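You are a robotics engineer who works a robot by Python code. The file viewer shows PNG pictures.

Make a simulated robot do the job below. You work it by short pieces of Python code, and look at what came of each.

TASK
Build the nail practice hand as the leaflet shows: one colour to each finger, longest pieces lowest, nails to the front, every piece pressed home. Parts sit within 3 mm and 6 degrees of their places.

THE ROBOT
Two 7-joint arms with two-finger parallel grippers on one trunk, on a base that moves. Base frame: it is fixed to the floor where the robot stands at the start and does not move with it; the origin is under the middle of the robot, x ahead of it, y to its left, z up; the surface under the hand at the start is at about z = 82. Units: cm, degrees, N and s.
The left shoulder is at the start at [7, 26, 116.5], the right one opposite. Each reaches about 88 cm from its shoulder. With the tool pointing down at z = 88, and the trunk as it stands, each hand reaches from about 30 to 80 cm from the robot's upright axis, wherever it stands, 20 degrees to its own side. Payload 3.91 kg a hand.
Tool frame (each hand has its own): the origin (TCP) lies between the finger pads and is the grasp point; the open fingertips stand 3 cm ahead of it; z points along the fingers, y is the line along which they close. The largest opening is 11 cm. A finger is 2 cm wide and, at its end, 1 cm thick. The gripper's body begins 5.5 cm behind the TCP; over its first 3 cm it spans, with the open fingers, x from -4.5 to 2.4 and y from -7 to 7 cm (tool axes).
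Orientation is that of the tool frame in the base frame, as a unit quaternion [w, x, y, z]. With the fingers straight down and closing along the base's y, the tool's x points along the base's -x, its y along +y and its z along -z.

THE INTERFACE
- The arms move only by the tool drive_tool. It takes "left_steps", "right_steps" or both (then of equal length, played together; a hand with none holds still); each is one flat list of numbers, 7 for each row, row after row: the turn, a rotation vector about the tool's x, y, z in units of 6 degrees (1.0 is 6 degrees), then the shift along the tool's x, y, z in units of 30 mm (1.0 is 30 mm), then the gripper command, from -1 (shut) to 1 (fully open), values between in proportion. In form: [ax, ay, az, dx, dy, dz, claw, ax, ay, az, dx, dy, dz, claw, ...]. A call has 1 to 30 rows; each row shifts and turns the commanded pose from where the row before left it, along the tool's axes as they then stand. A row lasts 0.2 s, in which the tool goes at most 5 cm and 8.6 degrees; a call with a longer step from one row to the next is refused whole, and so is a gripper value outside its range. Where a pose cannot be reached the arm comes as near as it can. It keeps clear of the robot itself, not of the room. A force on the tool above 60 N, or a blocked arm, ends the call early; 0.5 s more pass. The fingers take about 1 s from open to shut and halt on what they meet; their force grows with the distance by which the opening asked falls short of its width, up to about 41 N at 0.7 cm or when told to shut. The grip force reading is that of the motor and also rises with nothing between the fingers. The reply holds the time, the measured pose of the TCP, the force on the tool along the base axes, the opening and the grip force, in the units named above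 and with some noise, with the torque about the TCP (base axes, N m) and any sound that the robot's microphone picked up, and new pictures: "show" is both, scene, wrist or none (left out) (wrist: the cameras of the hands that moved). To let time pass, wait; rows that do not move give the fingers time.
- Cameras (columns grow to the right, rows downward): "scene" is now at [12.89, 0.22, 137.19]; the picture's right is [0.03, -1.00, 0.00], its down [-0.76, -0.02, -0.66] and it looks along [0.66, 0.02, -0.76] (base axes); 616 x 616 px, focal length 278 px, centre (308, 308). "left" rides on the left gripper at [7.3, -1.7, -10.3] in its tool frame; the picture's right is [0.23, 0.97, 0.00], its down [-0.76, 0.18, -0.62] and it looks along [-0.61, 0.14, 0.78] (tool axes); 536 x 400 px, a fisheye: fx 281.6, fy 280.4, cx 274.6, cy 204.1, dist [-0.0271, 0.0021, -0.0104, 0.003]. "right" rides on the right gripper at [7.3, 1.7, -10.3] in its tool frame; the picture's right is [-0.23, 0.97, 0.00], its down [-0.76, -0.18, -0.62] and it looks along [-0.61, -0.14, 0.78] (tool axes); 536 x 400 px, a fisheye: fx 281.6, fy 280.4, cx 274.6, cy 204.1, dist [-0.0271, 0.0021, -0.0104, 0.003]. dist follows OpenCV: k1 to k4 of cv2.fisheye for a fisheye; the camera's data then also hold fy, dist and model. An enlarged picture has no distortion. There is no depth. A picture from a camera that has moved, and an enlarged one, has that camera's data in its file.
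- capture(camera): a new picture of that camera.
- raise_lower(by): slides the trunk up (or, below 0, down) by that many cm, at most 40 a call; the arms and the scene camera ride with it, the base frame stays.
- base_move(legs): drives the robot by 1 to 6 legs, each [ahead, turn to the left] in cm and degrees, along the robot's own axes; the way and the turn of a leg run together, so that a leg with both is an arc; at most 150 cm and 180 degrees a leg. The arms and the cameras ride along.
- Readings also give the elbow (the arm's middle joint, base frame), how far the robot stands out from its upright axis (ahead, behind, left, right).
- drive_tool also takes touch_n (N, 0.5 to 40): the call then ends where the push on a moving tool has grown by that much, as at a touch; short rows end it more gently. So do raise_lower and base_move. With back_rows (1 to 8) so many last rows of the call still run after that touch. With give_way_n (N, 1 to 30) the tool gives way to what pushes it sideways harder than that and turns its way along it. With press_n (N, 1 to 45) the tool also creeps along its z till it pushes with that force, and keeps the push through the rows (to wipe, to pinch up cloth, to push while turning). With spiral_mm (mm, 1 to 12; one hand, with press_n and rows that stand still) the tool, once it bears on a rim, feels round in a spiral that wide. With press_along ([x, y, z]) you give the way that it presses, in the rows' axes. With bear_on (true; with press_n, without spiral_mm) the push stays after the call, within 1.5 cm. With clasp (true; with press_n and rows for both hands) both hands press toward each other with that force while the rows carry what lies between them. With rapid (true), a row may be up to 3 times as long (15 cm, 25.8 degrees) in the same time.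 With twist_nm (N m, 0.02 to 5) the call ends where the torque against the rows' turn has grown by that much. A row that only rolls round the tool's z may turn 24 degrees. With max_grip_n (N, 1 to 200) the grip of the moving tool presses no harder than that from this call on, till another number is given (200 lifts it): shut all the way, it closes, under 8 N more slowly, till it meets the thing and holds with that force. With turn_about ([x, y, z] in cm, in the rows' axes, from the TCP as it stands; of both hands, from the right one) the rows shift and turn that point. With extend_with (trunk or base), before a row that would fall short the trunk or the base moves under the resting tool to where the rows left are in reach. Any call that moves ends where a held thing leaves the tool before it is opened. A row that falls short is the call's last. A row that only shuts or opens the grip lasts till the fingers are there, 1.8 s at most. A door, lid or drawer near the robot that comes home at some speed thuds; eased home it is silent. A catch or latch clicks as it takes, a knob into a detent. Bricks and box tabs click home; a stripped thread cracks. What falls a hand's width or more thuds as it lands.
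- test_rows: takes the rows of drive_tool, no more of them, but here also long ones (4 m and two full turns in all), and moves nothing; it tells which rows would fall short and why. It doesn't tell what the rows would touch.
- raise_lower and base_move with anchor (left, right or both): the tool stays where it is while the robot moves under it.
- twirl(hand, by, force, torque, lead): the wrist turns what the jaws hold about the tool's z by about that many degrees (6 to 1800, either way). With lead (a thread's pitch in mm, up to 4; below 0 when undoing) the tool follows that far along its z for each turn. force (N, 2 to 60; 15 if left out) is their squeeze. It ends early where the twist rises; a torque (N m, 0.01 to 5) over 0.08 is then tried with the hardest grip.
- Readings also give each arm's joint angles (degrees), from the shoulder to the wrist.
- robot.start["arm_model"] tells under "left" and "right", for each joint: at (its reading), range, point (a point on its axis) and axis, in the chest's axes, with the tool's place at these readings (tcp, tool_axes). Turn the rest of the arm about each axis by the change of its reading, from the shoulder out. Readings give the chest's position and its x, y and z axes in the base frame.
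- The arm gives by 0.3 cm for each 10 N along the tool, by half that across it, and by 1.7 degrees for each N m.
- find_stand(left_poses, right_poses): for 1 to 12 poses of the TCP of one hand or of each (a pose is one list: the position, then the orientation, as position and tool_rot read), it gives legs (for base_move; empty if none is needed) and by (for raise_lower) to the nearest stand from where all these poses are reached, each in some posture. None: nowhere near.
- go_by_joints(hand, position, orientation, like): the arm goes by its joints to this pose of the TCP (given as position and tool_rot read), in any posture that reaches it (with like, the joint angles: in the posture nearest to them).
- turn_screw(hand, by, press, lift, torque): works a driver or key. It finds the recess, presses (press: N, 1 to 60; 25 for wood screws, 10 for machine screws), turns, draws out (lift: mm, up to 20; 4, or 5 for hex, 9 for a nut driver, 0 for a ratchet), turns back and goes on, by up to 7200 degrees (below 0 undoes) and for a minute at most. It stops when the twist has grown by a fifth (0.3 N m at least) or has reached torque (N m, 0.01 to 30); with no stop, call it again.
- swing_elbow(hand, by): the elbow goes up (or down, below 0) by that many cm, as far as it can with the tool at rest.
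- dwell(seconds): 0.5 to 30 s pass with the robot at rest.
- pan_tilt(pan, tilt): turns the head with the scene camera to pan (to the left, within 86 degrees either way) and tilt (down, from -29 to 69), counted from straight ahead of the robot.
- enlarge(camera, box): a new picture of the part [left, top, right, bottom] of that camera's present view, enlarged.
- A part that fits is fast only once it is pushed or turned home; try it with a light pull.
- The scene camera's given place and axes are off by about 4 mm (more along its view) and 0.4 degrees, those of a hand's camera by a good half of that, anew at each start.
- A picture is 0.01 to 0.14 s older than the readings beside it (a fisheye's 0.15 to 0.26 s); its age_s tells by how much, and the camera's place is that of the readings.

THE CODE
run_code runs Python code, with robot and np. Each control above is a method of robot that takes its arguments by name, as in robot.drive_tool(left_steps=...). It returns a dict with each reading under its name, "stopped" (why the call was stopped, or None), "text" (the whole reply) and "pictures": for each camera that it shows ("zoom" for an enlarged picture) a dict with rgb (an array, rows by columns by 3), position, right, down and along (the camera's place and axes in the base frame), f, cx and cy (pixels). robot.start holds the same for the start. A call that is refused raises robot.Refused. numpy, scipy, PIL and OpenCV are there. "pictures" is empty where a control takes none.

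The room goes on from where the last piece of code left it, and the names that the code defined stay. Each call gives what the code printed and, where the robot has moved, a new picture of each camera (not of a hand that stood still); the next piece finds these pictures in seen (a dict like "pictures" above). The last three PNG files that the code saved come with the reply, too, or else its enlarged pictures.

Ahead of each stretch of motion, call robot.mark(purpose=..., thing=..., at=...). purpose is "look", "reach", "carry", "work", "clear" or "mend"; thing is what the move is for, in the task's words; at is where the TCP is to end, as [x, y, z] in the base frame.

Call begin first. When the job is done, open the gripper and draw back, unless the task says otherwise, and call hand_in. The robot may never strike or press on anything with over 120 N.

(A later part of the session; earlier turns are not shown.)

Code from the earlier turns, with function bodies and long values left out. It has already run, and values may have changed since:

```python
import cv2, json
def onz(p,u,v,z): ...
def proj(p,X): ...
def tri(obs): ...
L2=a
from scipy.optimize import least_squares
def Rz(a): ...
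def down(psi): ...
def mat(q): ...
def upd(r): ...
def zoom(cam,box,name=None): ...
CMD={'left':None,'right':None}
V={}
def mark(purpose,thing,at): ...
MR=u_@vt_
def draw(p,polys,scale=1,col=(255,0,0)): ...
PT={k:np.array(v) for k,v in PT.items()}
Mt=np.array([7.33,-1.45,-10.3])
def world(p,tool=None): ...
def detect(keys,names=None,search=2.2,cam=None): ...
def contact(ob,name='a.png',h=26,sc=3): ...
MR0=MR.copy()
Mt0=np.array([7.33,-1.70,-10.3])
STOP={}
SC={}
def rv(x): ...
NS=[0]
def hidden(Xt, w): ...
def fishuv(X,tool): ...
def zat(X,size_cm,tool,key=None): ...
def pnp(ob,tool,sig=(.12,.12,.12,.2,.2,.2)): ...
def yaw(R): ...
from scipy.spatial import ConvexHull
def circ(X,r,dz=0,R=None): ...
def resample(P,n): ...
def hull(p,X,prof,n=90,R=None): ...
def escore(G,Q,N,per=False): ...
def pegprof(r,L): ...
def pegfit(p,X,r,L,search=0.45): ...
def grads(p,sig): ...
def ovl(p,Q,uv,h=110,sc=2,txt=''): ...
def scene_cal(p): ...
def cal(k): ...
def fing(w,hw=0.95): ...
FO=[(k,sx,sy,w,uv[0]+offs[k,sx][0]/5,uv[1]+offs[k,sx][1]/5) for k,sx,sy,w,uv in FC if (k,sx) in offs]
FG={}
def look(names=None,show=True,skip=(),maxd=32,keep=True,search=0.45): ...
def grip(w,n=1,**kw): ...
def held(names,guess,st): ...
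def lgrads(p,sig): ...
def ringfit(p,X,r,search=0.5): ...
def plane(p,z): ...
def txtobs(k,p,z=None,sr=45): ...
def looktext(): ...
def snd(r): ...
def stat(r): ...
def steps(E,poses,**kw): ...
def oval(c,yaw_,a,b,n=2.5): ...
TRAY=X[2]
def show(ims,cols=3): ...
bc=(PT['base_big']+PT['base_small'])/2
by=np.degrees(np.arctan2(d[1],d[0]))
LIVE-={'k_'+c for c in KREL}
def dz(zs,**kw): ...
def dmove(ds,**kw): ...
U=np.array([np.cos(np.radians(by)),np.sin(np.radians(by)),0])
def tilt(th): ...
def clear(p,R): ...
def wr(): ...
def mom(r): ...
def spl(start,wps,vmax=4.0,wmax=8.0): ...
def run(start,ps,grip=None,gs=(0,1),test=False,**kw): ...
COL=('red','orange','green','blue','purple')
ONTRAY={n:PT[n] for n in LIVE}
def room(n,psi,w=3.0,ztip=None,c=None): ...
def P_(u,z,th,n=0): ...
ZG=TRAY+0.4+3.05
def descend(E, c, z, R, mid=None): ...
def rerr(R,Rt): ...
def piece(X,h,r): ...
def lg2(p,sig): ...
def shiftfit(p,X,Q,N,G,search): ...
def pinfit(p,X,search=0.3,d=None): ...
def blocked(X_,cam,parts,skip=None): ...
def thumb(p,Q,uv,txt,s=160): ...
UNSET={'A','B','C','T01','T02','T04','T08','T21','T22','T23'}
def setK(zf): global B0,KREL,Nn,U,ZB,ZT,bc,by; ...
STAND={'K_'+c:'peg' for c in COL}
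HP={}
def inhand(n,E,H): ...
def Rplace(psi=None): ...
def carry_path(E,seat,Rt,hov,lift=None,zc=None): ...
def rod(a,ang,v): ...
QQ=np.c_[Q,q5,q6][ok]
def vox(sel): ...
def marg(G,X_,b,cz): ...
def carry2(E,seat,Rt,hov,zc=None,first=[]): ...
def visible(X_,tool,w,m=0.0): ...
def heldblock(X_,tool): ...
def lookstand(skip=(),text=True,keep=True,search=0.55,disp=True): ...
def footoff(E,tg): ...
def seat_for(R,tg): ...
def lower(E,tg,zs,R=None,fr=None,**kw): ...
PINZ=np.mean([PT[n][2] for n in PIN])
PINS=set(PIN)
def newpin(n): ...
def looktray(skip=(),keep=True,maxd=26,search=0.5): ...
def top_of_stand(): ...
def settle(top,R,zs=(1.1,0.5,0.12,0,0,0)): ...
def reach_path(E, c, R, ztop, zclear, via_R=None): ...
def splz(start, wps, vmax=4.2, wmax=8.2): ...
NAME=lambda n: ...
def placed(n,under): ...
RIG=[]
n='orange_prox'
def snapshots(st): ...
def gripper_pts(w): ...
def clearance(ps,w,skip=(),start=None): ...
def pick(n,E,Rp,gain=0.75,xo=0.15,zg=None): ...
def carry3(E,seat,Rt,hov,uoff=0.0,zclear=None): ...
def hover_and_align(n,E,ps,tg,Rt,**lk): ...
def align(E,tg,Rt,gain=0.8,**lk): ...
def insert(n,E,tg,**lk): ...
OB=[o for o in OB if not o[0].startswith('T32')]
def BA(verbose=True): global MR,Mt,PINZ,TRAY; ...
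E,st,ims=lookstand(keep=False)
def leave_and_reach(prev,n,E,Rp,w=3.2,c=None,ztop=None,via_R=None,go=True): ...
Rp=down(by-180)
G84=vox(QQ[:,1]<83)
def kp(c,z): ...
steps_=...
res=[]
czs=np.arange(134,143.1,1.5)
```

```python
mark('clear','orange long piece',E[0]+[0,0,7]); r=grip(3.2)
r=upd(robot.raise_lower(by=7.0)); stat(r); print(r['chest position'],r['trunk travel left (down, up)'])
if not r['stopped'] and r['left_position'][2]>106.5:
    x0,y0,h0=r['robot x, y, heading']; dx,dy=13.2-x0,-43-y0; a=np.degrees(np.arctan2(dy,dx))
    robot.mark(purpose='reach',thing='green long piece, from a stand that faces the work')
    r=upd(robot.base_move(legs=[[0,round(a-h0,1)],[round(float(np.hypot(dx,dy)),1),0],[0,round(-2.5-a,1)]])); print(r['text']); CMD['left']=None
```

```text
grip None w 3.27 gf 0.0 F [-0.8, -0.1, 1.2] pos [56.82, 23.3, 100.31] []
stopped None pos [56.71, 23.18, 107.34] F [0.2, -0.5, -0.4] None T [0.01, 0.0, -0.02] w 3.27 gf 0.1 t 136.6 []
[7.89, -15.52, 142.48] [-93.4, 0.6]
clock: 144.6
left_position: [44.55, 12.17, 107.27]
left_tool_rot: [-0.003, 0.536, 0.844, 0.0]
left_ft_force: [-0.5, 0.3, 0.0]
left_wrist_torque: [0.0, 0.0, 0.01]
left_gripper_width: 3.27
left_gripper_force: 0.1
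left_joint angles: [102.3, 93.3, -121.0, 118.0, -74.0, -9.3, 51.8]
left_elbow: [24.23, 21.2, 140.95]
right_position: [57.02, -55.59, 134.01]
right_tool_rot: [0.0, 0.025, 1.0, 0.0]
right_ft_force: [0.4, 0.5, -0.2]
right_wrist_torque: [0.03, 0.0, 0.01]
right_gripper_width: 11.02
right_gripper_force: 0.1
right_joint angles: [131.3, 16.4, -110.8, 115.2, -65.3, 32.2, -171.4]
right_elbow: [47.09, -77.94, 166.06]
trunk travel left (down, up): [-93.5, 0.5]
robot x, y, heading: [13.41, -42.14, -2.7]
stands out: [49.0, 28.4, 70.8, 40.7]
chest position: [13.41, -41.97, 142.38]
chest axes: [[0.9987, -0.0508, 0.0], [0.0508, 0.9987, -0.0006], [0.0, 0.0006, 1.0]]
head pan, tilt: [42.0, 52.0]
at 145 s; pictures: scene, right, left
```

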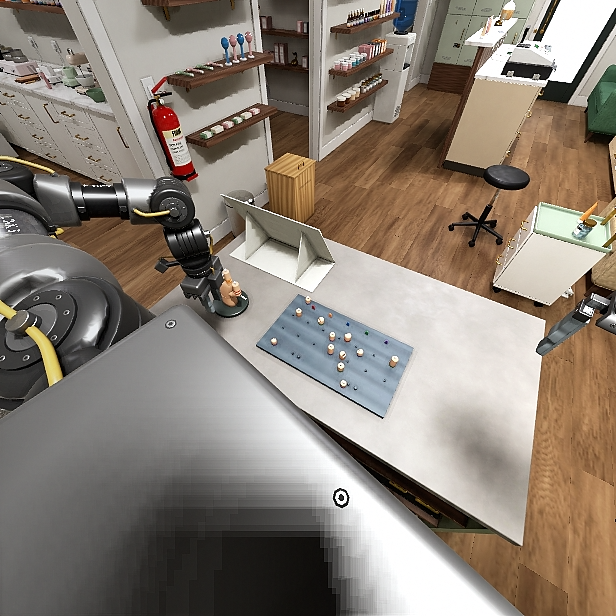

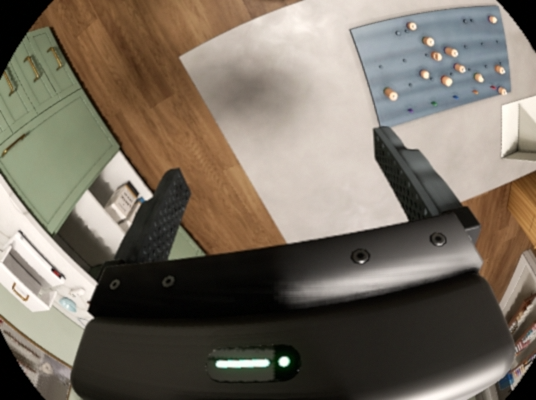

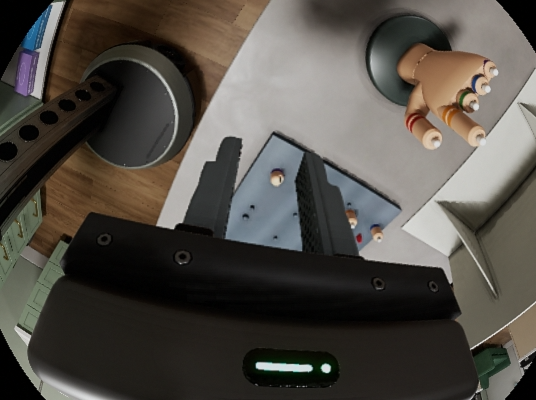

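```python
r=upd(robot.dwell(seconds=0.6))
a=zoom('left',[395,35,505,160]); b=zoom('left',[400,95,450,155]); c_=zoom('left',[385,30,445,95])
show([draw(world(a),[PT[m][None] for m in STAND],1.2),b['rgb'],c_['rgb']])
d_=zoom('left',[335,195,395,255]); show([draw(world(d_),[PT[m][None] for m in LIVE],1.2)])
```

```text
at 145 s; pictures: scene, v027.png, v028.png
```

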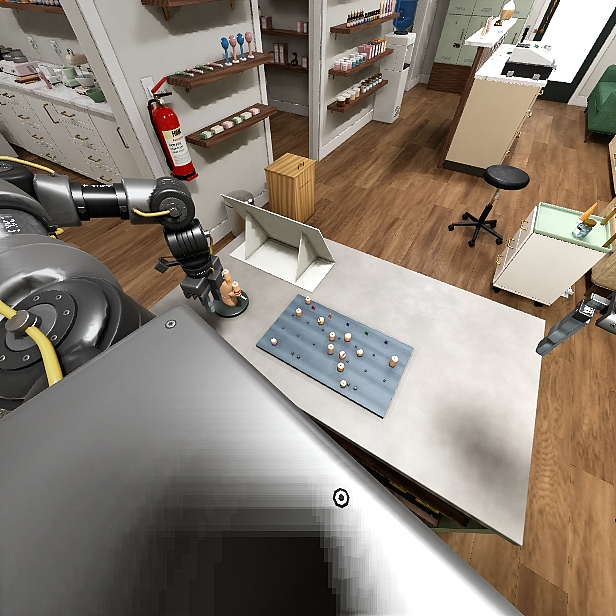

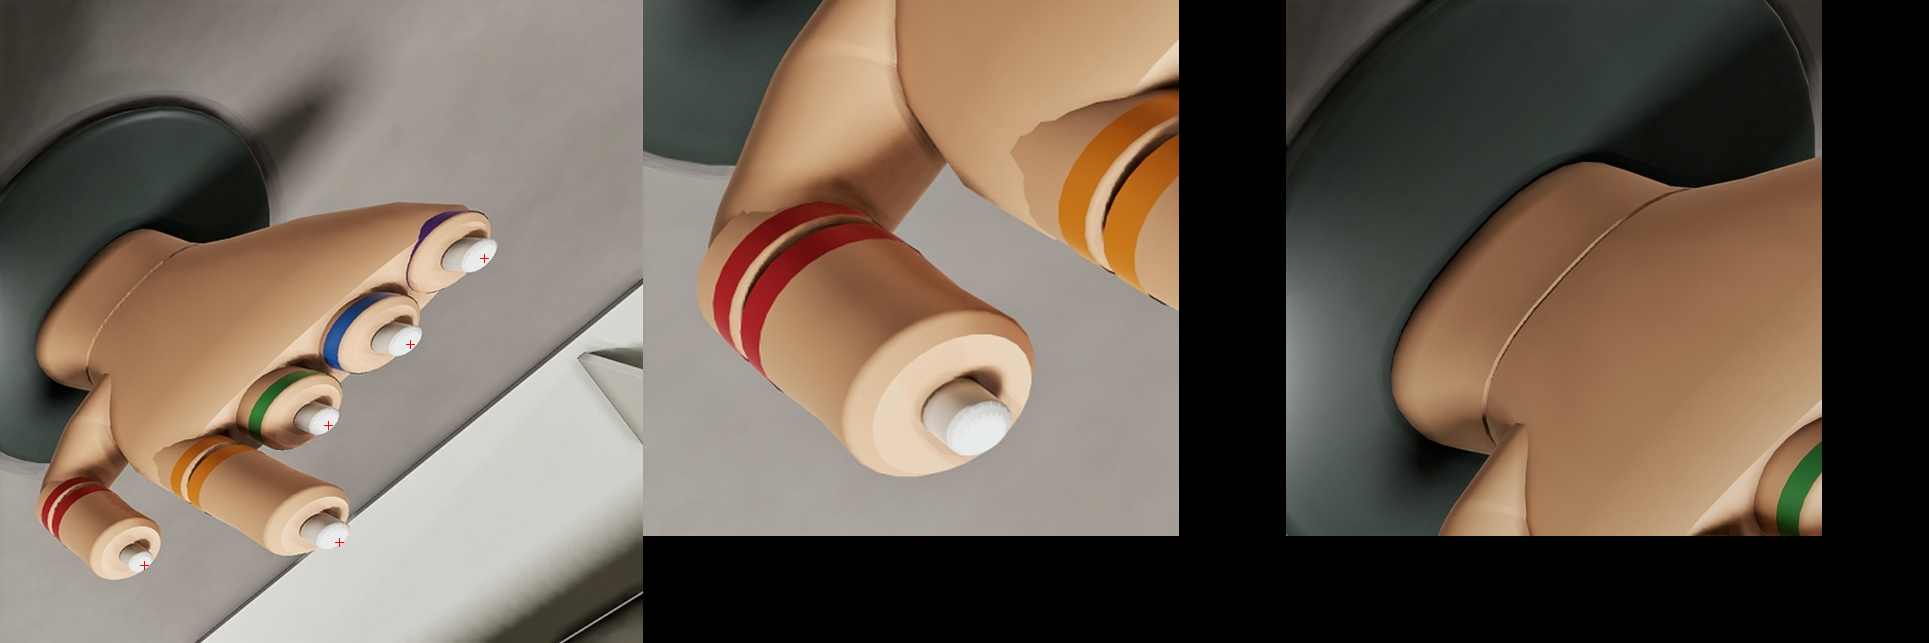

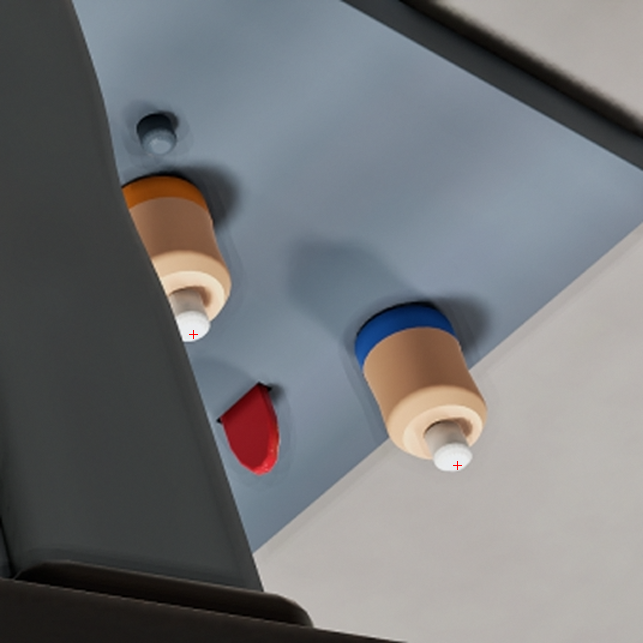

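```python
E,st,ims=lookstand(text=False); UNSET.add(st); show(ims,6)
n='green_prox'; Rp=down(by-180); c=PT[n]+Rp[:,0]*0.15; top=np.r_[c[:2],PT[n][2]+0.12+3.7]
for k,mid in dict(a=[(np.array([56,-6,101.5]),down(-76))],b=[(np.array([50,2,102]),down(-70)),(np.array([60,-14,98.5]),down(-80))],c=[(np.array([55,8,104]),down(-70)),(np.array([64,-12,99]),down(-80))]).items():
    ps=splz(E,mid+[(top+[-1.5,2.6,3.6],Rp),(top+[0,0,1.8],Rp)])+settle(top,Rp); print(k,clearance(ps,3.2,start=E),end=' '); run(E,ps,test=True)
```

```text
T36 corr [ 0.08 -0.04  0.12 -0.05 -0.03  0.09] {'K_green': 0.011, 'K_blue': 0.012, 'K_purple': 0.016, 'S_red_prox': 0.017, 'S_orange_prox': 0.035}
a (0.78, 'green_prox', 19) 20 every row is in reach
b (0.78, 'green_prox', 19) 20 every row is in reach
c (0.78, 'green_prox', 20) 21 every row is in reach
at 145 s; pictures: scene, v029.png
```

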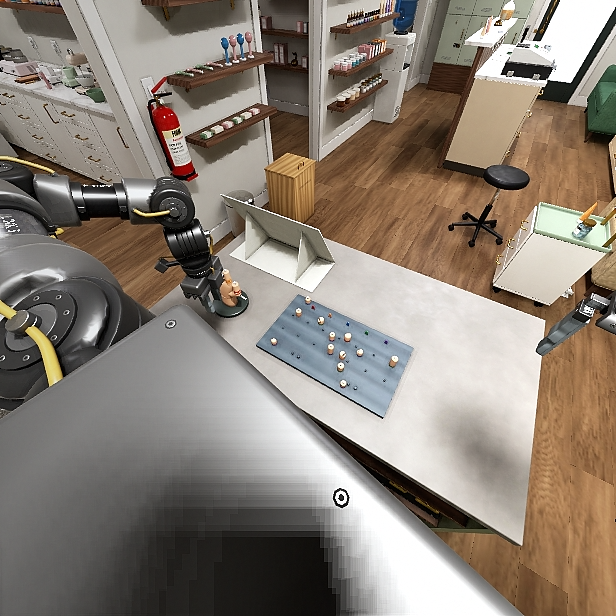

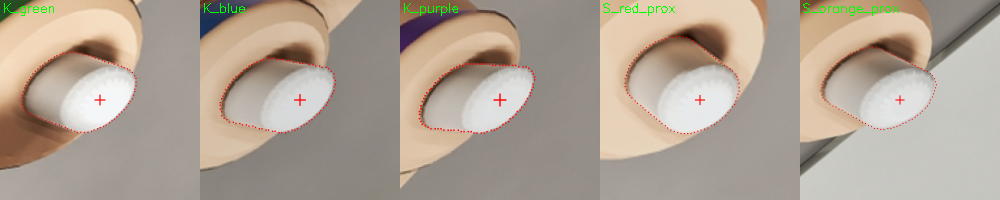

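```python
mid=[(np.array([50,2,102]),down(-70)),(np.array([60,-14,98.5]),down(-80))]
ps=splz(E,mid+[(top+[-1.5,2.6,3.6],Rp),(top+[0,0,1.8],Rp)])+settle(top,Rp)
mark('reach',NAME(n),np.r_[c[:2],ZG]); r=run(E,ps)
E,st,ims=looktray(); snapshots(st); print(E[1].T@(PT[n]-E[0]),rerr(E[1],Rp)); show(ims,12)
```

```text
n 20 t 149.3 err [-0.13  0.1   0.  ] [-0.25  0.07  0.07] F [-0.1, -0.5, 0.4] w 3.27 q [76.0, 5.6, -119.0, 59.0, -56.9, 2.9, 64.0] cz 141.95 ["left joints allow a turn about the tool's z of: [250.0, -300.0]"]
T37 corr [-0.   -0.08 -0.04 -0.03 -0.05 -0.01] n 4 med 0.006 {}
[-0.16  0.13  3.78] [-0.28  0.02  0.06]
at 149 s; pictures: scene, left, v030.png
```

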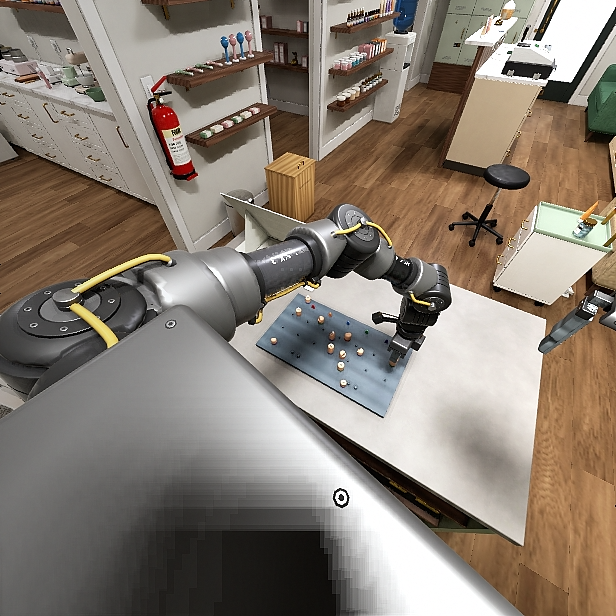

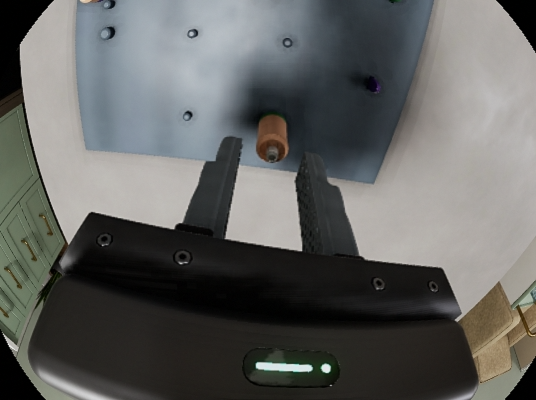

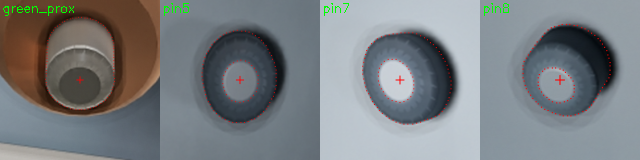

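```python
E,ims=pick(n,E,Rp); show(ims,12)
Rt=Rplace(); tg=PT['K_green']; seat=seat_for(Rt,tg)
ps=carry3(E,seat,Rt,1.5,0.3,top_of_stand()); print(np.array([p for p,R in ps[-10:]])); cl=clearance(ps,1.9,start=E); print(cl)
if run(E,ps,test=True) and cl[0]>0.4:
    E=hover_and_align(n,E,ps,tg,Rt)
```

```text
clear (0.48, 'green_prox', 4)
n 5 t 150.6 err [ 0.04  0.01 -0.04] [ 0.25 -0.24  0.07] F [0.1, -0.1, -0.8] w 3.27 q [69.4, 1.1, -121.8, 45.8, -52.7, 5.2, 58.8] cz 141.91 ["left joints allow a turn about the tool's z of: [250.0, -270.0]"]
grip None w 1.92 gf 6.6 F [0.9, 0.1, 0.2] pos [71.31, -32.48, 86.69] []
T38 corr [-0.08 -0.01 -0.01 -0.02  0.01  0.  ] n 3 med 0.005 {}
was [-0.1   0.06 -1.63] held [-0.13 -0.   -1.63] [ 0.23 -0.23  0.07]
[[ 58.86  16.85 106.51]
 [ 57.87  20.8  106.48]
 [ 56.88  24.75 106.25]
 [ 56.61  25.79 104.3 ]
 [ 56.61  25.79 103.6 ]
 [ 56.61  25.79 103.  ]
 [ 56.61  25.79 102.62]
 [ 56.61  25.79 102.5 ]
 [ 56.61  25.79 102.5 ]
 [ 56.61  25.79 102.5 ]]
(0.39, 'S_orange_prox', 17)
24 every row is in reach
at 152 s; pictures: scene, left, v031.png
```

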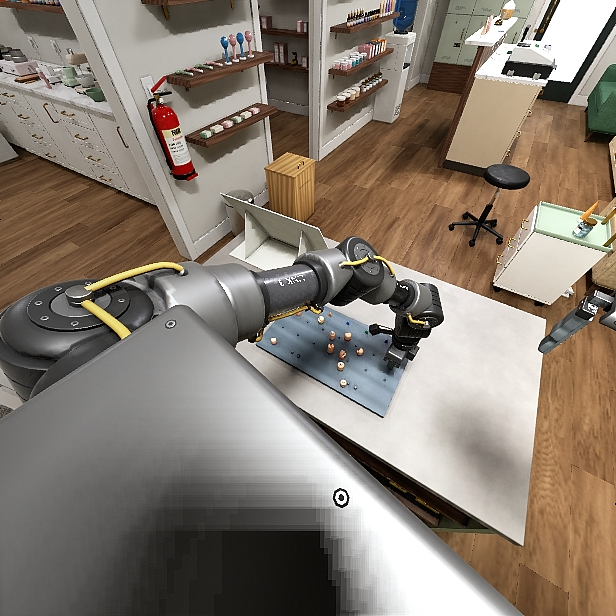

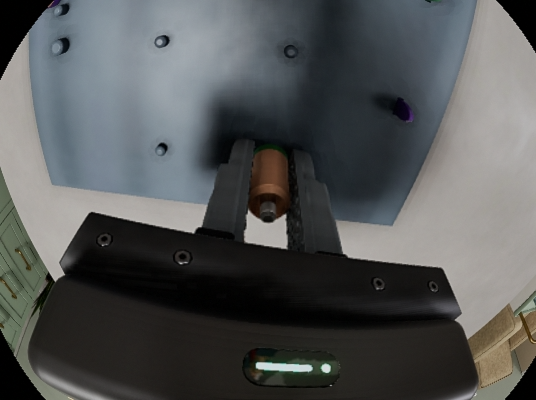

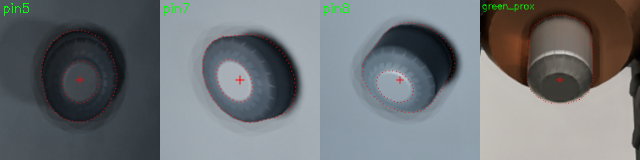

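```python
def carry3(E,seat,Rt,hov,uoff=0.0,zclear=None):
    p=E[0]; top=seat+[0,0,hov]+U*uoff; d=np.r_[top[:2]-p[:2],0]; L=np.linalg.norm(d); d/=L
    zc=max(top[2]+2.4,(zclear or 0)+HP['foot'][2]+1.3); zl=max(X_[2] for X_ in ONTRAY.values())+HP['foot'][2]+1.0 if ONTRAY else p[2]+4
    y0=yaw(E[1]); dy=HP.get('dyaw',(yaw(Rt)-y0+180)%360-180); Rs=lambda s: down(y0+dy*s)
    back=max(6,(top[:2]-bc[:2])@U[:2]+9); T=np.r_[top[:2],zc]
    a=[(p+[0,0,1.6],E[1]),(np.r_[p[:2],zl]+d*0.5,E[1] if abs(dy)<10 else Rs(0.02))]
    if L>back+14: a+=[(np.r_[(p+d*(L-back)*0.5)[:2],zl+(zc-zl)*0.7],Rs(0.55))]
    a+=[(T-d*back,Rs(0.98) if abs(dy)>10 else Rt),(T-d*1.8,Rt)]
    ps=splz(E,a)+[(T-d*0.2-[0,0,0.35],Rt)]
    h=zc-1.3-top[2]; k=int(np.ceil(max(h-1.1,0)/1.8))
    ps+=[(top+[0,0,z],Rt) for z in np.linspace(h,1.1,k+1)[:-1]]
    return ps+settle(top,Rt)
ps=carry3(E,seat,Rt,1.5,0.3,top_of_stand()); print(np.array([p for p,R in ps[-12:]])); cl=clearance(ps,1.9,start=E); print(cl)
if run(E,ps,test=True) and cl[0]>0.4:
    E=hover_and_align(n,E,ps,tg,Rt)
```

```text
[[ 58.66  17.63 106.71]
 [ 57.65  21.64 106.71]
 [ 57.05  24.05 106.71]
 [ 56.66  25.6  106.36]
 [ 56.61  25.79 105.41]
 [ 56.61  25.79 104.51]
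 [ 56.61  25.79 103.6 ]
 [ 56.61  25.79 103.  ]
 [ 56.61  25.79 102.62]
 [ 56.61  25.79 102.5 ]
 [ 56.61  25.79 102.5 ]
 [ 56.61  25.79 102.5 ]]
(0.6, 'S_orange_prox', 25)
26 every row is in reach
n 26 t 157.3 err [0.27 0.19 0.11] [-0.14  0.07  0.15] F [0.7, 0.4, -1.2] w 1.92 q [90.9, 72.7, -125.3, 65.9, -58.1, 13.4, 3.3] cz 141.91 ["left joints allow a turn about the tool's z of: [180.0, -180.0]"]
T39 corr [-0.07  0.01 -0.02 -0.   -0.03 -0.02] {'K_blue': 0.002, 'K_purple': 0.005, 'txtN': 0.006, 'txtT': 0.001, 'txtR': 0.008}
off [0.17 0.49 1.59] [-0.14  0.04  0.13] slip [0.01 0.   0.  ]
at 157 s; pictures: scene, left, v032.png
```

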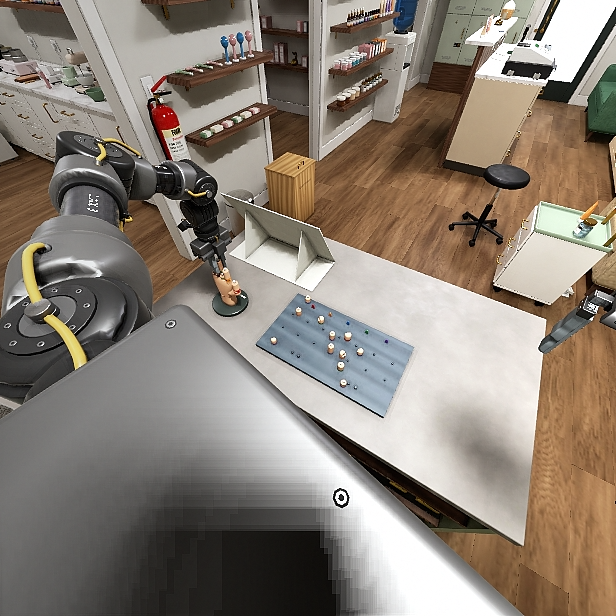

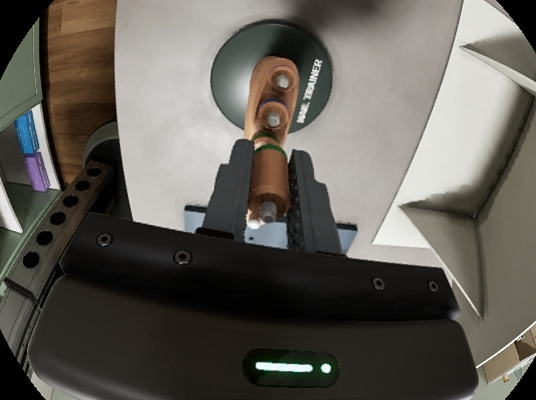

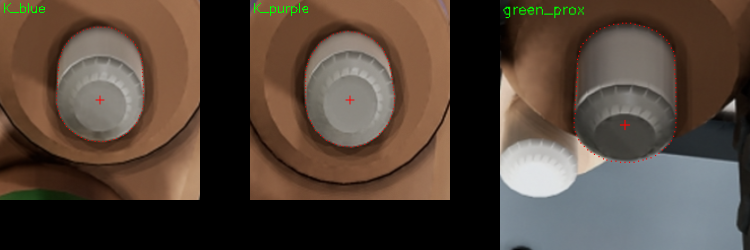

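```python
def insert(n,E,tg,gain=0.7,zend=-0.3,**lk):
    mark('work',NAME(n)+' pressed home',seat_for(E[1],tg)); k=1-gain; h=footoff(E,tg)[2]
    zs=[z for z in[0.86,0.74,0.64,0.54,0.44,0.3,0.15,0.03,-0.06,-0.14,-0.22,-0.3,-0.38] if zend-0.01<=z<h-0.04]+[zend]*2
    r=lower(E,tg,zs,fr=[k]*len(zs),touch_n=3)
    E,st,ims=lookstand(keep=False,**lk); off=footoff(E,tg); print('off',off); return E,r
E=align(E,tg,Rt,gain=0.9)
if np.hypot(*footoff(E,tg)[:2])<0.16: E,r=insert(n,E,tg)
show([zoom('scene',[195,245,265,325])['rgb']])
```

```text
stopped None pos [56.65, 25.51, 102.01] F [0.2, -0.2, -0.7] [0.31, 0.11, -0.19] T [0.0, 0.02, 0.01] w 1.92 gf 6.3 t 158.4 ["left joints allow a turn about the tool's z of: [180.0, -180.0]"]
T40 corr [ 0.06 -0.01  0.02 -0.03  0.01 -0.03] {'K_blue': 0.005, 'K_purple': 0.003, 'txtN': 0.004, 'txtT': 0.001, 'txtR': 0.002}
off [0.08 0.   1.03] [-0.09  0.01 -0.44]
stopped stopped in row 6 (left hand): the force on the tool changed by as much as was asked; the commanded pose now lies on the row's line, as far along as the tool got pos [56.59, 25.59, 101.68] F [0.0, 0.2, -0.3] None T [-0.02, -0.01, 0.01] w 1.92 gf 6.6 t 160.1 ["left joints allow a turn about the tool's z of: [180.0, -180.0]", "stopped in row 6 (left hand): the force on the tool changed by as much as was asked; the commanded pose now lies on the row's line, as far along as the tool got"]
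T41 corr [ 0.07 -0.08 -0.04 -0.05  0.04 -0.04] {'K_blue': 0.007, 'K_purple': 0.004, 'txtN': 0.01, 'txtT': 0.002, 'txtR': 0.01}
off [0.03 0.01 0.64]
at 160 s; pictures: scene, left, v033.png
```

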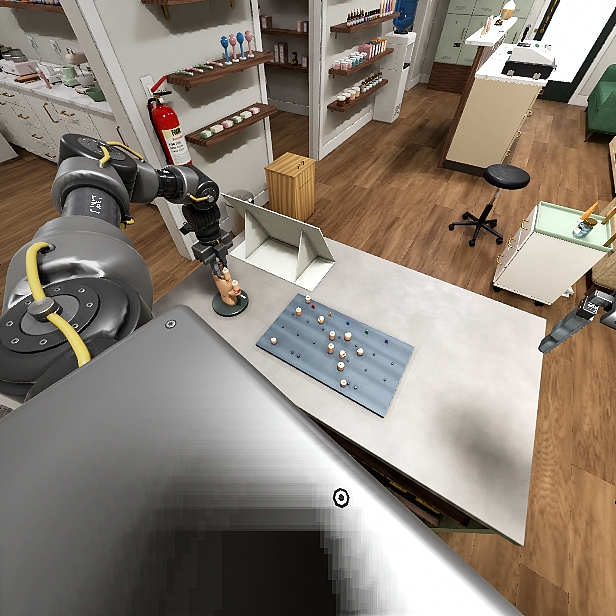

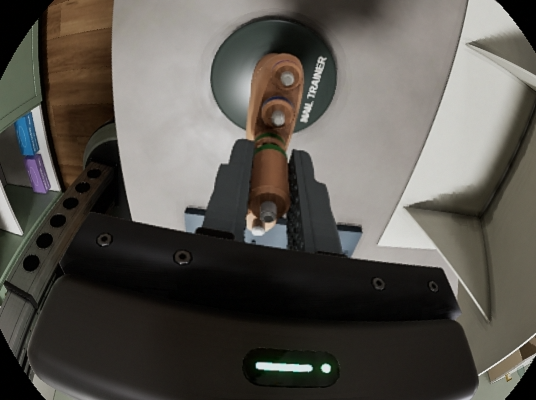

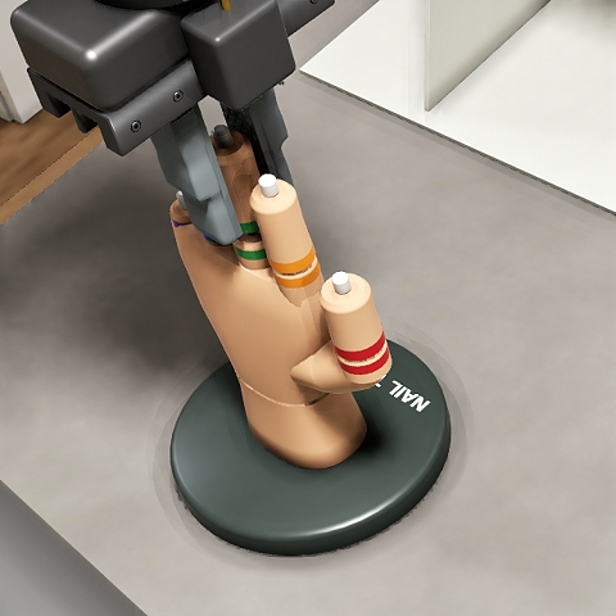

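```python
E=STOP['T41']; V['g1']=zat(E[0]+E[1]@np.array([0.3,0,3.3]),4.2,E)
H,im2=held([n],[HP['peg']],'T41'); print(H[n]-HP['peg'])
f=E[0]+E[1]@HP['foot']
show([draw(world(V['g1'],E),[circ(f,0.96,0.0),circ(f,0.96,0.5),circ(tg,0.96,-0.68-0.2),circ(tg,0.96,-0.68-0.6)],1.8),cv2.resize(zoom('scene',[212,263,236,287])['rgb'],None,fx=1.5,fy=1.5)],2)
```

```text
[0. 0. 0.]
at 160 s; pictures: v034.png
```

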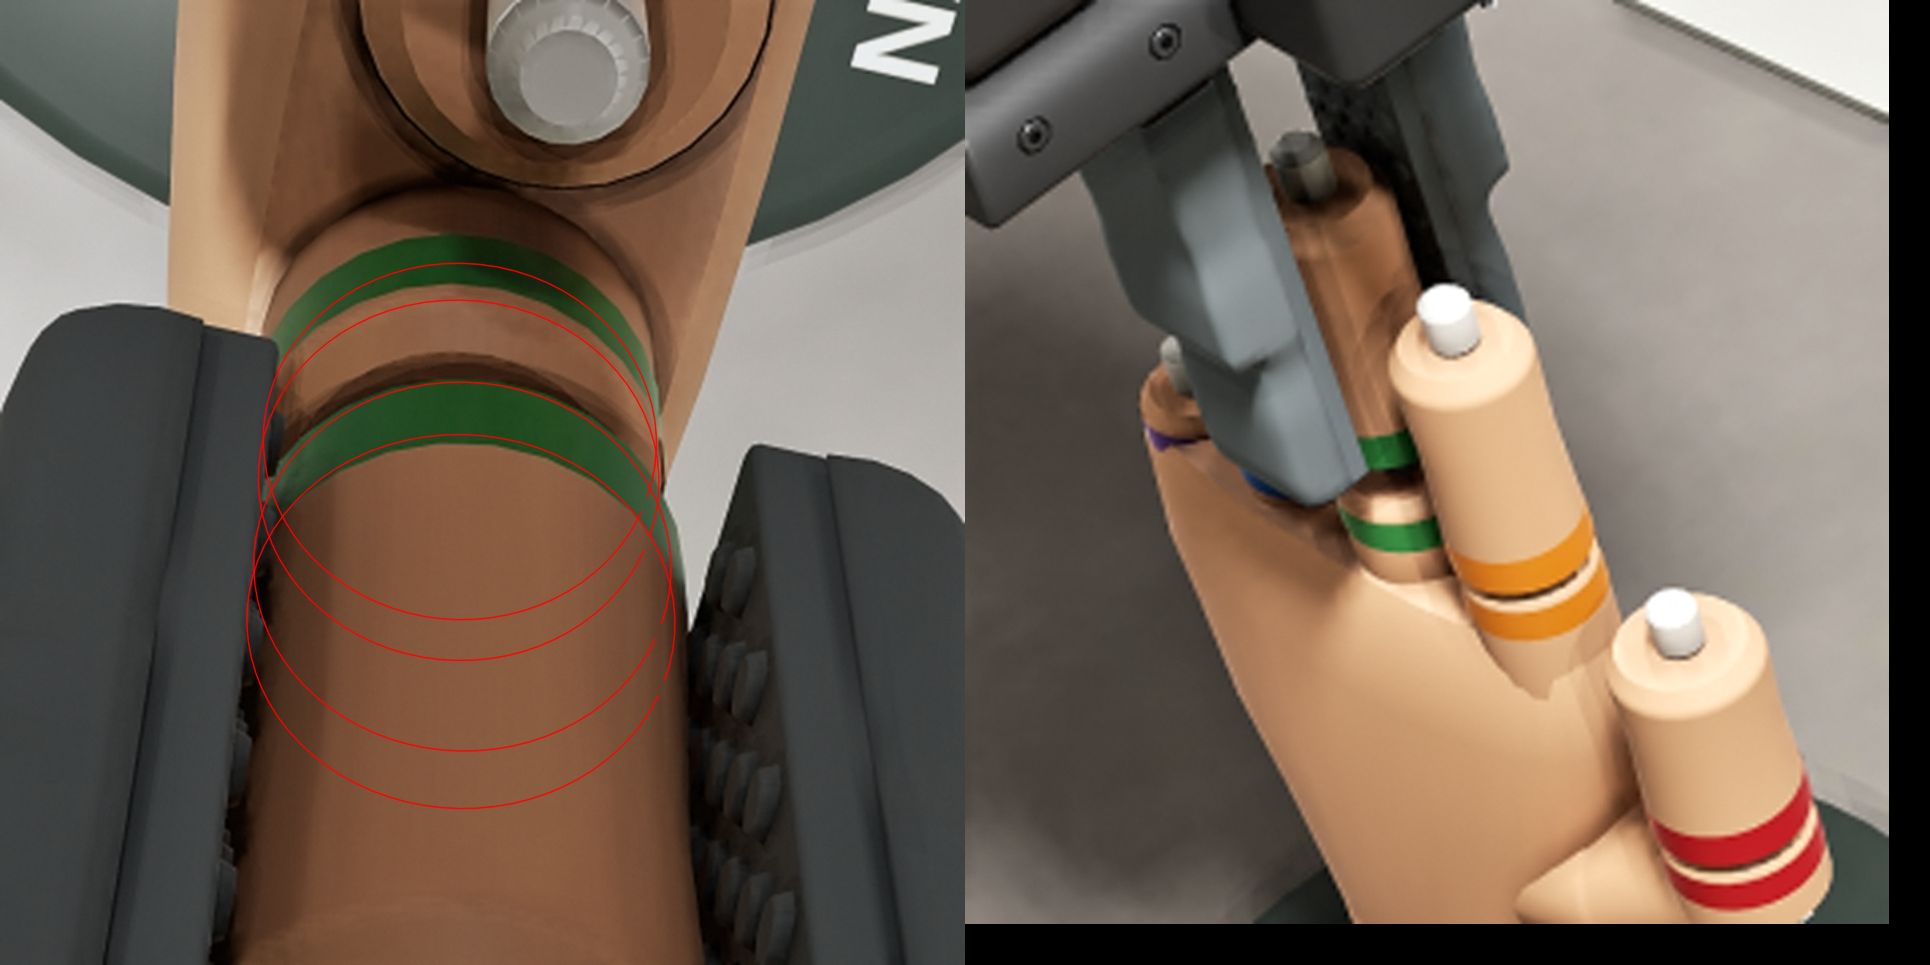

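```python
BIAS=np.array([-0.025,-0.045,0])
def seat_for(R,tg): return tg-[0,0,0.68]-R@HP['foot']+BIAS
def footoff(E,tg): return E[0]-seat_for(E[1],tg)
def insert(n,E,tg,gain=0.8,zend=-0.3,lift=False,**lk):
    mark('work',NAME(n)+' pressed home',seat_for(E[1],tg)); k=1-gain; h=footoff(E,tg)[2]
    zs=([h+0.02] if lift else [])+[z for z in[0.86,0.74,0.64,0.54,0.44,0.3,0.15,0.03,-0.06,-0.14,-0.22,-0.3,-0.38] if zend-0.01<=z<h-0.04]+[zend]*2
    r=lower(E,tg,zs,fr=[k]*len(zs),touch_n=3)
    E,st,ims=lookstand(keep=False,**lk); off=footoff(E,tg); print('off',off); return E,r
E,r=insert(n,E,tg,gain=1.1,lift=True)
show([zoom('scene',[200,250,250,300])['rgb']])
```

```text
stopped stopped in row 10 (left hand): the force on the tool changed by as much as was asked; the commanded pose now lies on the row's line, as far along as the tool got pos [56.62, 25.39, 100.93] F [0.3, 0.1, 1.3] None T [0.01, -0.05, 0.02] w 1.92 gf 6.7 t 162.6 ["left joints allow a turn about the tool's z of: [180.0, -180.0]", 'heard: snap', "stopped in row 10 (left hand): the force on the tool changed by as much as was asked; the commanded pose now lies on the row's line, as far along as the tool got"]
T42 corr [ 0.01  0.06 -0.01 -0.03 -0.01 -0.02] {'K_blue': 0.004, 'K_purple': 0.006, 'txtN': 0.003, 'txtT': 0.001, 'txtR': 0.003}
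off [ 0.02 -0.   -0.08]
at 163 s; pictures: scene, left, v035.png
```

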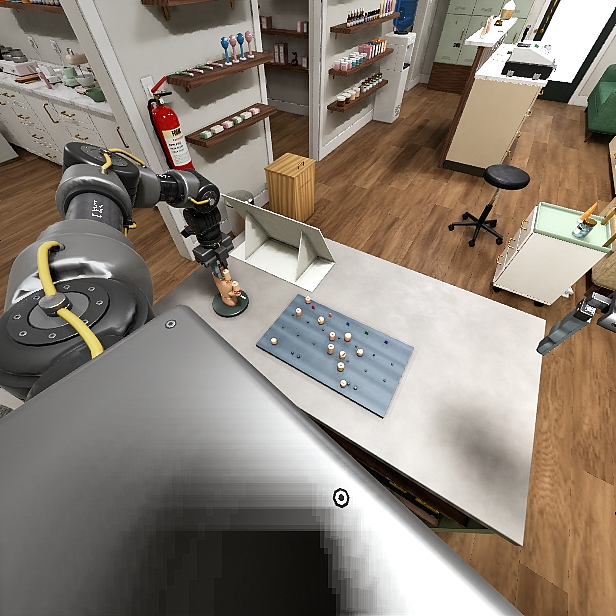

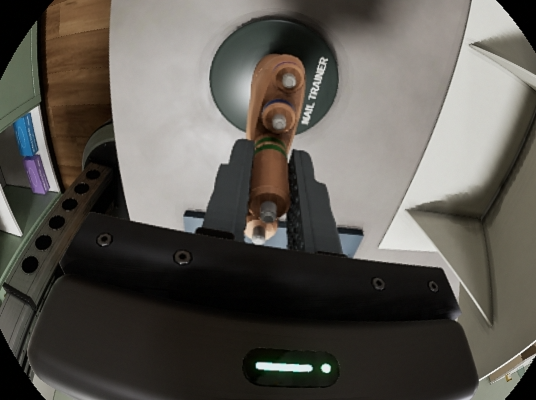

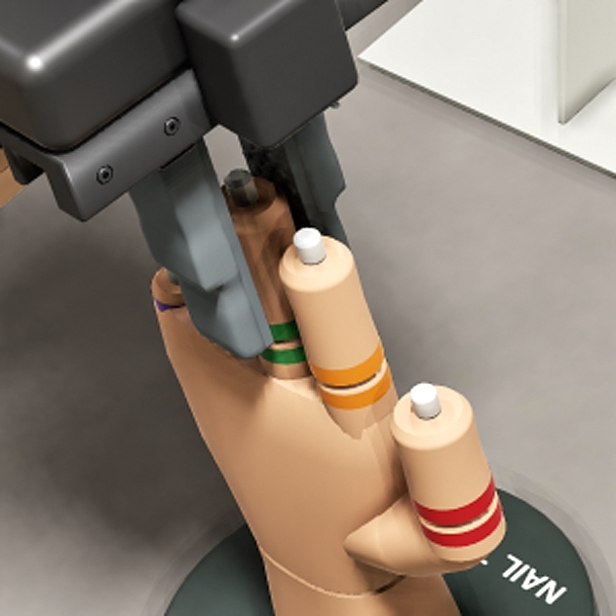

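```python
placed(n,'K_green')
def reach_path(E,c,R,ztop,zclear,via_R=None):
    p=E[0]; top=np.r_[c[:2],ztop+0.7+3.0]; zc=max(zclear+3.0+0.9,p[2]+1.5); d=np.r_[top[:2]-p[:2],0]; L=np.linalg.norm(d); d/=L
    dyaw=(yaw(R)-yaw(E[1])+180)%360-180 if via_R is None else via_R
    Rs=lambda s: down(yaw(E[1])+dyaw*s); yedge=max(3.0,p[1]-17.0)
    a=[(np.r_[p[:2],zc-0.9],E[1]),(np.r_[(p+d*yedge*0.7)[:2],zc+0.4],Rs(0.03))]
    if L>yedge+12: a+=[(np.r_[(p+d*(yedge+(L-yedge)*0.45))[:2],top[2]+2.5+(zc-top[2]-2.5)*0.55],Rs(0.55))]
    a+=[(np.r_[(top-d*3)[:2],top[2]+3.6],Rs(0.97)),(top+[0,0,1.8],R)]
    return splz(E,a)+settle(top,R)
Rp=down(by-180); n='blue_prox'; print(room(n,yaw(Rp),3.0))
E2=leave_and_reach('green_prox',n,E,Rp,w=3.0)
```

```text
(np.float64(0.6579128029339321), 'purple_prox')
clear (0.52, 'S_green_prox', 1) (0.76, 'blue_prox', 15)
19 every row is in reach
grip None w 3.03 gf 0.0 F [0.6, 0.1, -0.3] pos [56.59, 25.39, 100.89] []
n 19 t 167.1 err [-0.13 -0.11 -0.24] [0.4  0.09 0.07] F [-0.3, -0.2, -0.7] w 3.03 q [71.1, 36.3, -111.0, 88.7, -57.7, -14.6, 57.4] cz 142.42 ["left joints allow a turn about the tool's z of: [240.0, -120.0]"]
T43 corr [ 0.07  0.05 -0.04 -0.01  0.02 -0.04] n 5 med 0.009 {'pin_red_prox': 0.196}
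part in tool [-0.12  0.07  3.42] [0.4  0.12 0.03]
at 167 s; pictures: scene, left, v036.png
```

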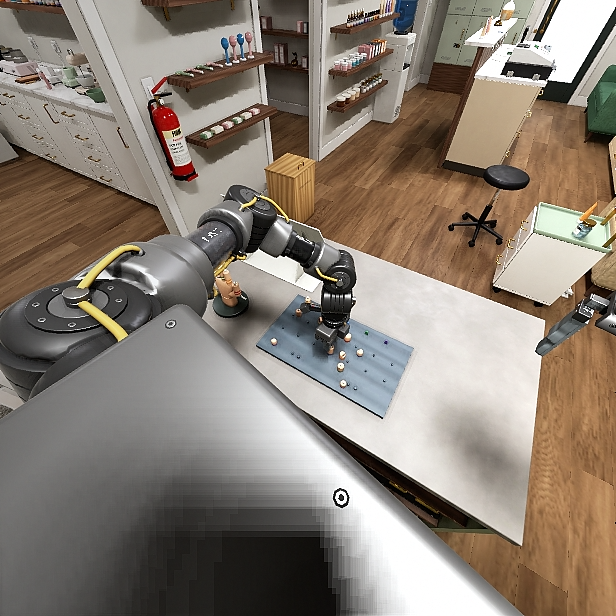

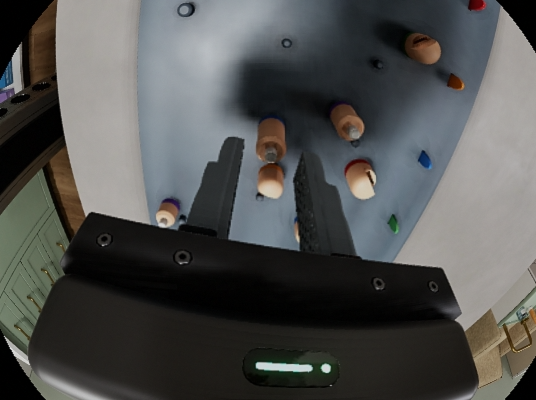

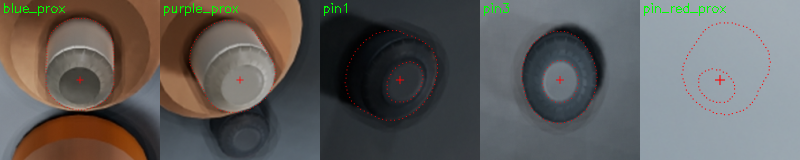

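```python
PINS={m for m in PINS if not m.startswith('pin_')}; OB=[o for o in OB if not o[1].startswith('pin_')]
def newpin(n): pass
def heldmask(p,E,Q):
    # which picture points are hidden by the held piece or the fingers
    f=E[0]+E[1]@HP['foot']; P=np.vstack([circ(f,HP['r']+0.09,-0.02),circ(f,HP['r']+0.09,2.0)]); uv=proj(p,P)-0.5; H_=uv[ConvexHull(uv).vertices].astype(np.float32)
    return np.array([cv2.pointPolygonTest(H_,(float(a),float(b)),False)>=0 for a,b in Q])
def partial(name,E,st,L=0.8,search=0.22):
    X_=PT[name]; k=st+'_'+name+'_p'; p=world(zat(X_-[0,0,0.6],3.0,E,k),E); V[k]['stop']=st
    Q,N=hull(p,X_,pegprof(0.345,L),240); m=~heldmask(p,E,Q)
    if m.sum()<35: return None,m.sum(),None
    ppc=p['f']/np.linalg.norm(X_-p['position']); uv,s,Q2=shiftfit(p,X_,Q[m],N[m],grads(p,max(0.8,ppc*0.012)),search)
    return (k,name,uv[0],uv[1]),onz(p,uv[0]+.5,uv[1]+.5,X_[2])-X_,thumb(p,Q2,Q2.mean(0),name,250)
E,ims=pick(n,E2,Rp); show(ims,12)
Rt=Rplace(); tg=PT['K_blue']; seat=seat_for(Rt,tg)
ps=carry3(E,seat,Rt,1.7,0.3,top_of_stand()); cl=clearance(ps,1.8,start=E); print(cl)
if run(E,ps,test=True) and cl[0]>0.4:
    E=hover_and_align(n,E,ps,tg,Rt)
    o,d,im=partial('K_blue',E,'T%02d'%NS[0]); print(d); show([im]) if o else None
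```

```text
clear (0.4, 'blue_prox', 1)
n 5 t 168.6 err [ 0.16  0.05 -0.04] [-0.33  0.15  0.07] F [0.2, 0.6, -0.4] w 3.03 q [66.8, 33.5, -113.3, 80.5, -51.1, -13.0, 52.7] cz 142.41 ["left joints allow a turn about the tool's z of: [240.0, -140.0]"]
grip None w 1.78 gf 10.5 F [-0.4, 0.1, 1.2] pos [62.76, -14.82, 86.71] []
T44 corr [-0.11 -0.03 -0.01  0.01  0.01  0.02] n 3 med 0.005 {}
was [-0.13 -0.07 -1.32] held [-0.17 -0.   -1.32] [-0.41  0.24  0.09]
(0.68, 'S_green_prox', 22)
23 every row is in reach
n 23 t 174.8 err [-0.11  0.05  0.29] [ 0.31 -0.06  0.07] F [0.7, -0.2, -0.3] w 1.78 q [86.9, 72.3, -121.8, 59.7, -58.6, 15.9, -1.5] cz 142.3 ["left joints allow a turn about the tool's z of: [180.0, -180.0]"]
T45 corr [ 0.04 -0.09  0.01  0.01  0.04  0.  ] {'K_purple': 0.007, 'txtN': 0.005, 'txtT': 0.002, 'txtR': 0.003}
off [-0.08  0.28  2.  ] [ 0.32 -0.02  0.07] slip [0. 0. 0.]
[-0.01 -0.    0.  ]
at 175 s; pictures: scene, left, v037.png, v038.png, v039.png
```

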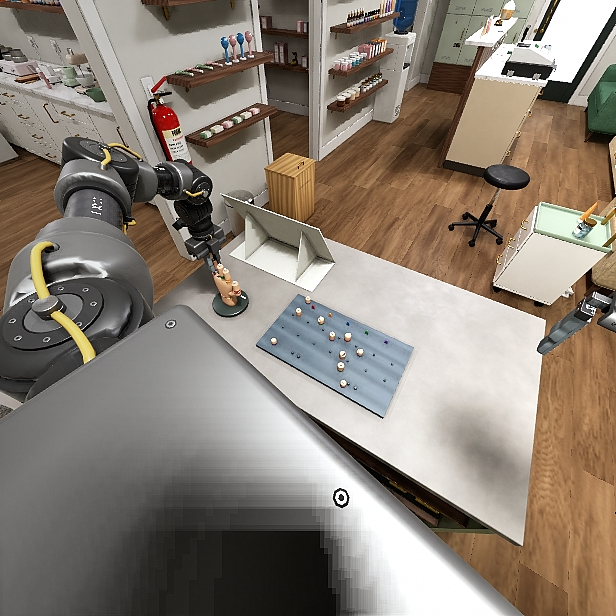

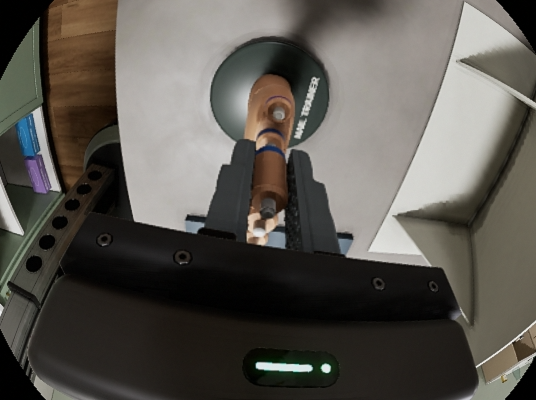

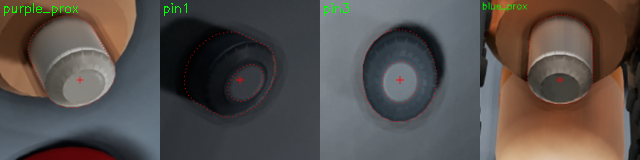

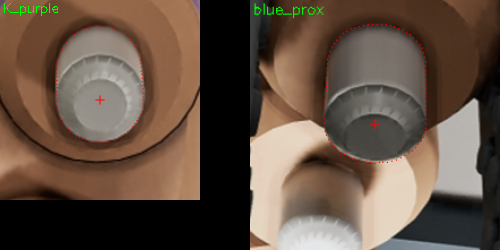

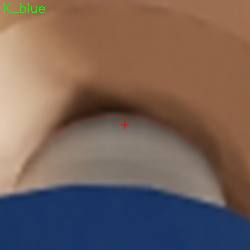

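```python
def align(E,tg,Rt,gain=0.9,zl=0.95,**lk):
    k=1-gain; h=footoff(E,tg)[2]
    r=lower(E,tg,[zl+(h-zl)*0.6,zl+(h-zl)*0.15,zl,zl,zl],Rt,fr=[k+0.25*gain,k,k,k,k])
    E,st,ims=lookstand(keep=False,**lk); off=footoff(E,tg); print('off',off,rerr(E[1],Rt)); return E
def seatit(n,E,tg,Rt,**lk):
    E=align(E,tg,Rt,**lk)
    if np.hypot(*footoff(E,tg)[:2])>0.2: return E,False
    E,r=insert(n,E,tg,lift=np.hypot(*footoff(E,tg)[:2])>0.06,**lk)
    if 'heard' not in r['text'] and footoff(E,tg)[2]>0.4 and np.hypot(*footoff(E,tg)[:2])>0.025:
        E,r=insert(n,E,tg,gain=1.15,lift=True,**lk)
    return E,('snap' in r['text'] and 'pop' not in r['text'])
E,ok=seatit(n,E,tg,Rt); print(ok)
show([zoom('scene',[200,250,250,300])['rgb']])
```

```text
stopped None pos [56.59, 27.92, 101.58] F [-0.1, 0.3, 0.6] [-0.16, -0.46, -0.26] T [0.0, 0.0, 0.04] w 1.78 gf 10.0 t 175.9 ["left joints allow a turn about the tool's z of: [180.0, -190.0]"]
T46 corr [-0.1  -0.07 -0.02 -0.01 -0.05 -0.  ] {'K_purple': 0.01, 'txtN': 0.008, 'txtT': 0.002, 'txtR': 0.01}
off [0.02 0.07 0.95] [-0.1  -0.2   0.07]
stopped stopped in row 6 (left hand): the force on the tool changed by as much as was asked; the commanded pose now lies on the row's line, as far along as the tool got pos [56.57, 27.73, 101.28] F [0.4, 1.1, 1.1] None T [0.04, 0.04, 0.01] w 1.78 gf 10.6 t 177.7 ["left joints allow a turn about the tool's z of: [180.0, -180.0]", "stopped in row 6 (left hand): the force on the tool changed by as much as was asked; the commanded pose now lies on the row's line, as far along as the tool got"]
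T47 corr [-0.06  0.02  0.    0.03 -0.09  0.03] {'K_purple': 0.01, 'txtN': 0.002, 'txtT': 0.002, 'txtR': 0.004}
off [ 0.05 -0.03  0.67]
stopped stopped in row 4 (left hand): the force on the tool changed by as much as was asked; the commanded pose now lies on the row's line, as far along as the tool got pos [56.31, 27.81, 101.2] F [0.5, -0.2, 0.4] None T [0.0, -0.05, 0.04] w 1.78 gf 10.3 t 179.1 ["left joints allow a turn about the tool's z of: [180.0, -190.0]", "stopped in row 4 (left hand): the force on the tool changed by as much as was asked; the commanded pose now lies on the row's line, as far along as the tool got"]
T48 corr [ 0.12  0.02 -0.01  0.02  0.13 -0.03] {'K_purple': 0.019, 'txtN': 0.002, 'txtT': 0.004, 'txtR': 0.005}
off [-0.03  0.05  0.57]
False
at 179 s; pictures: scene, left, v040.png
```

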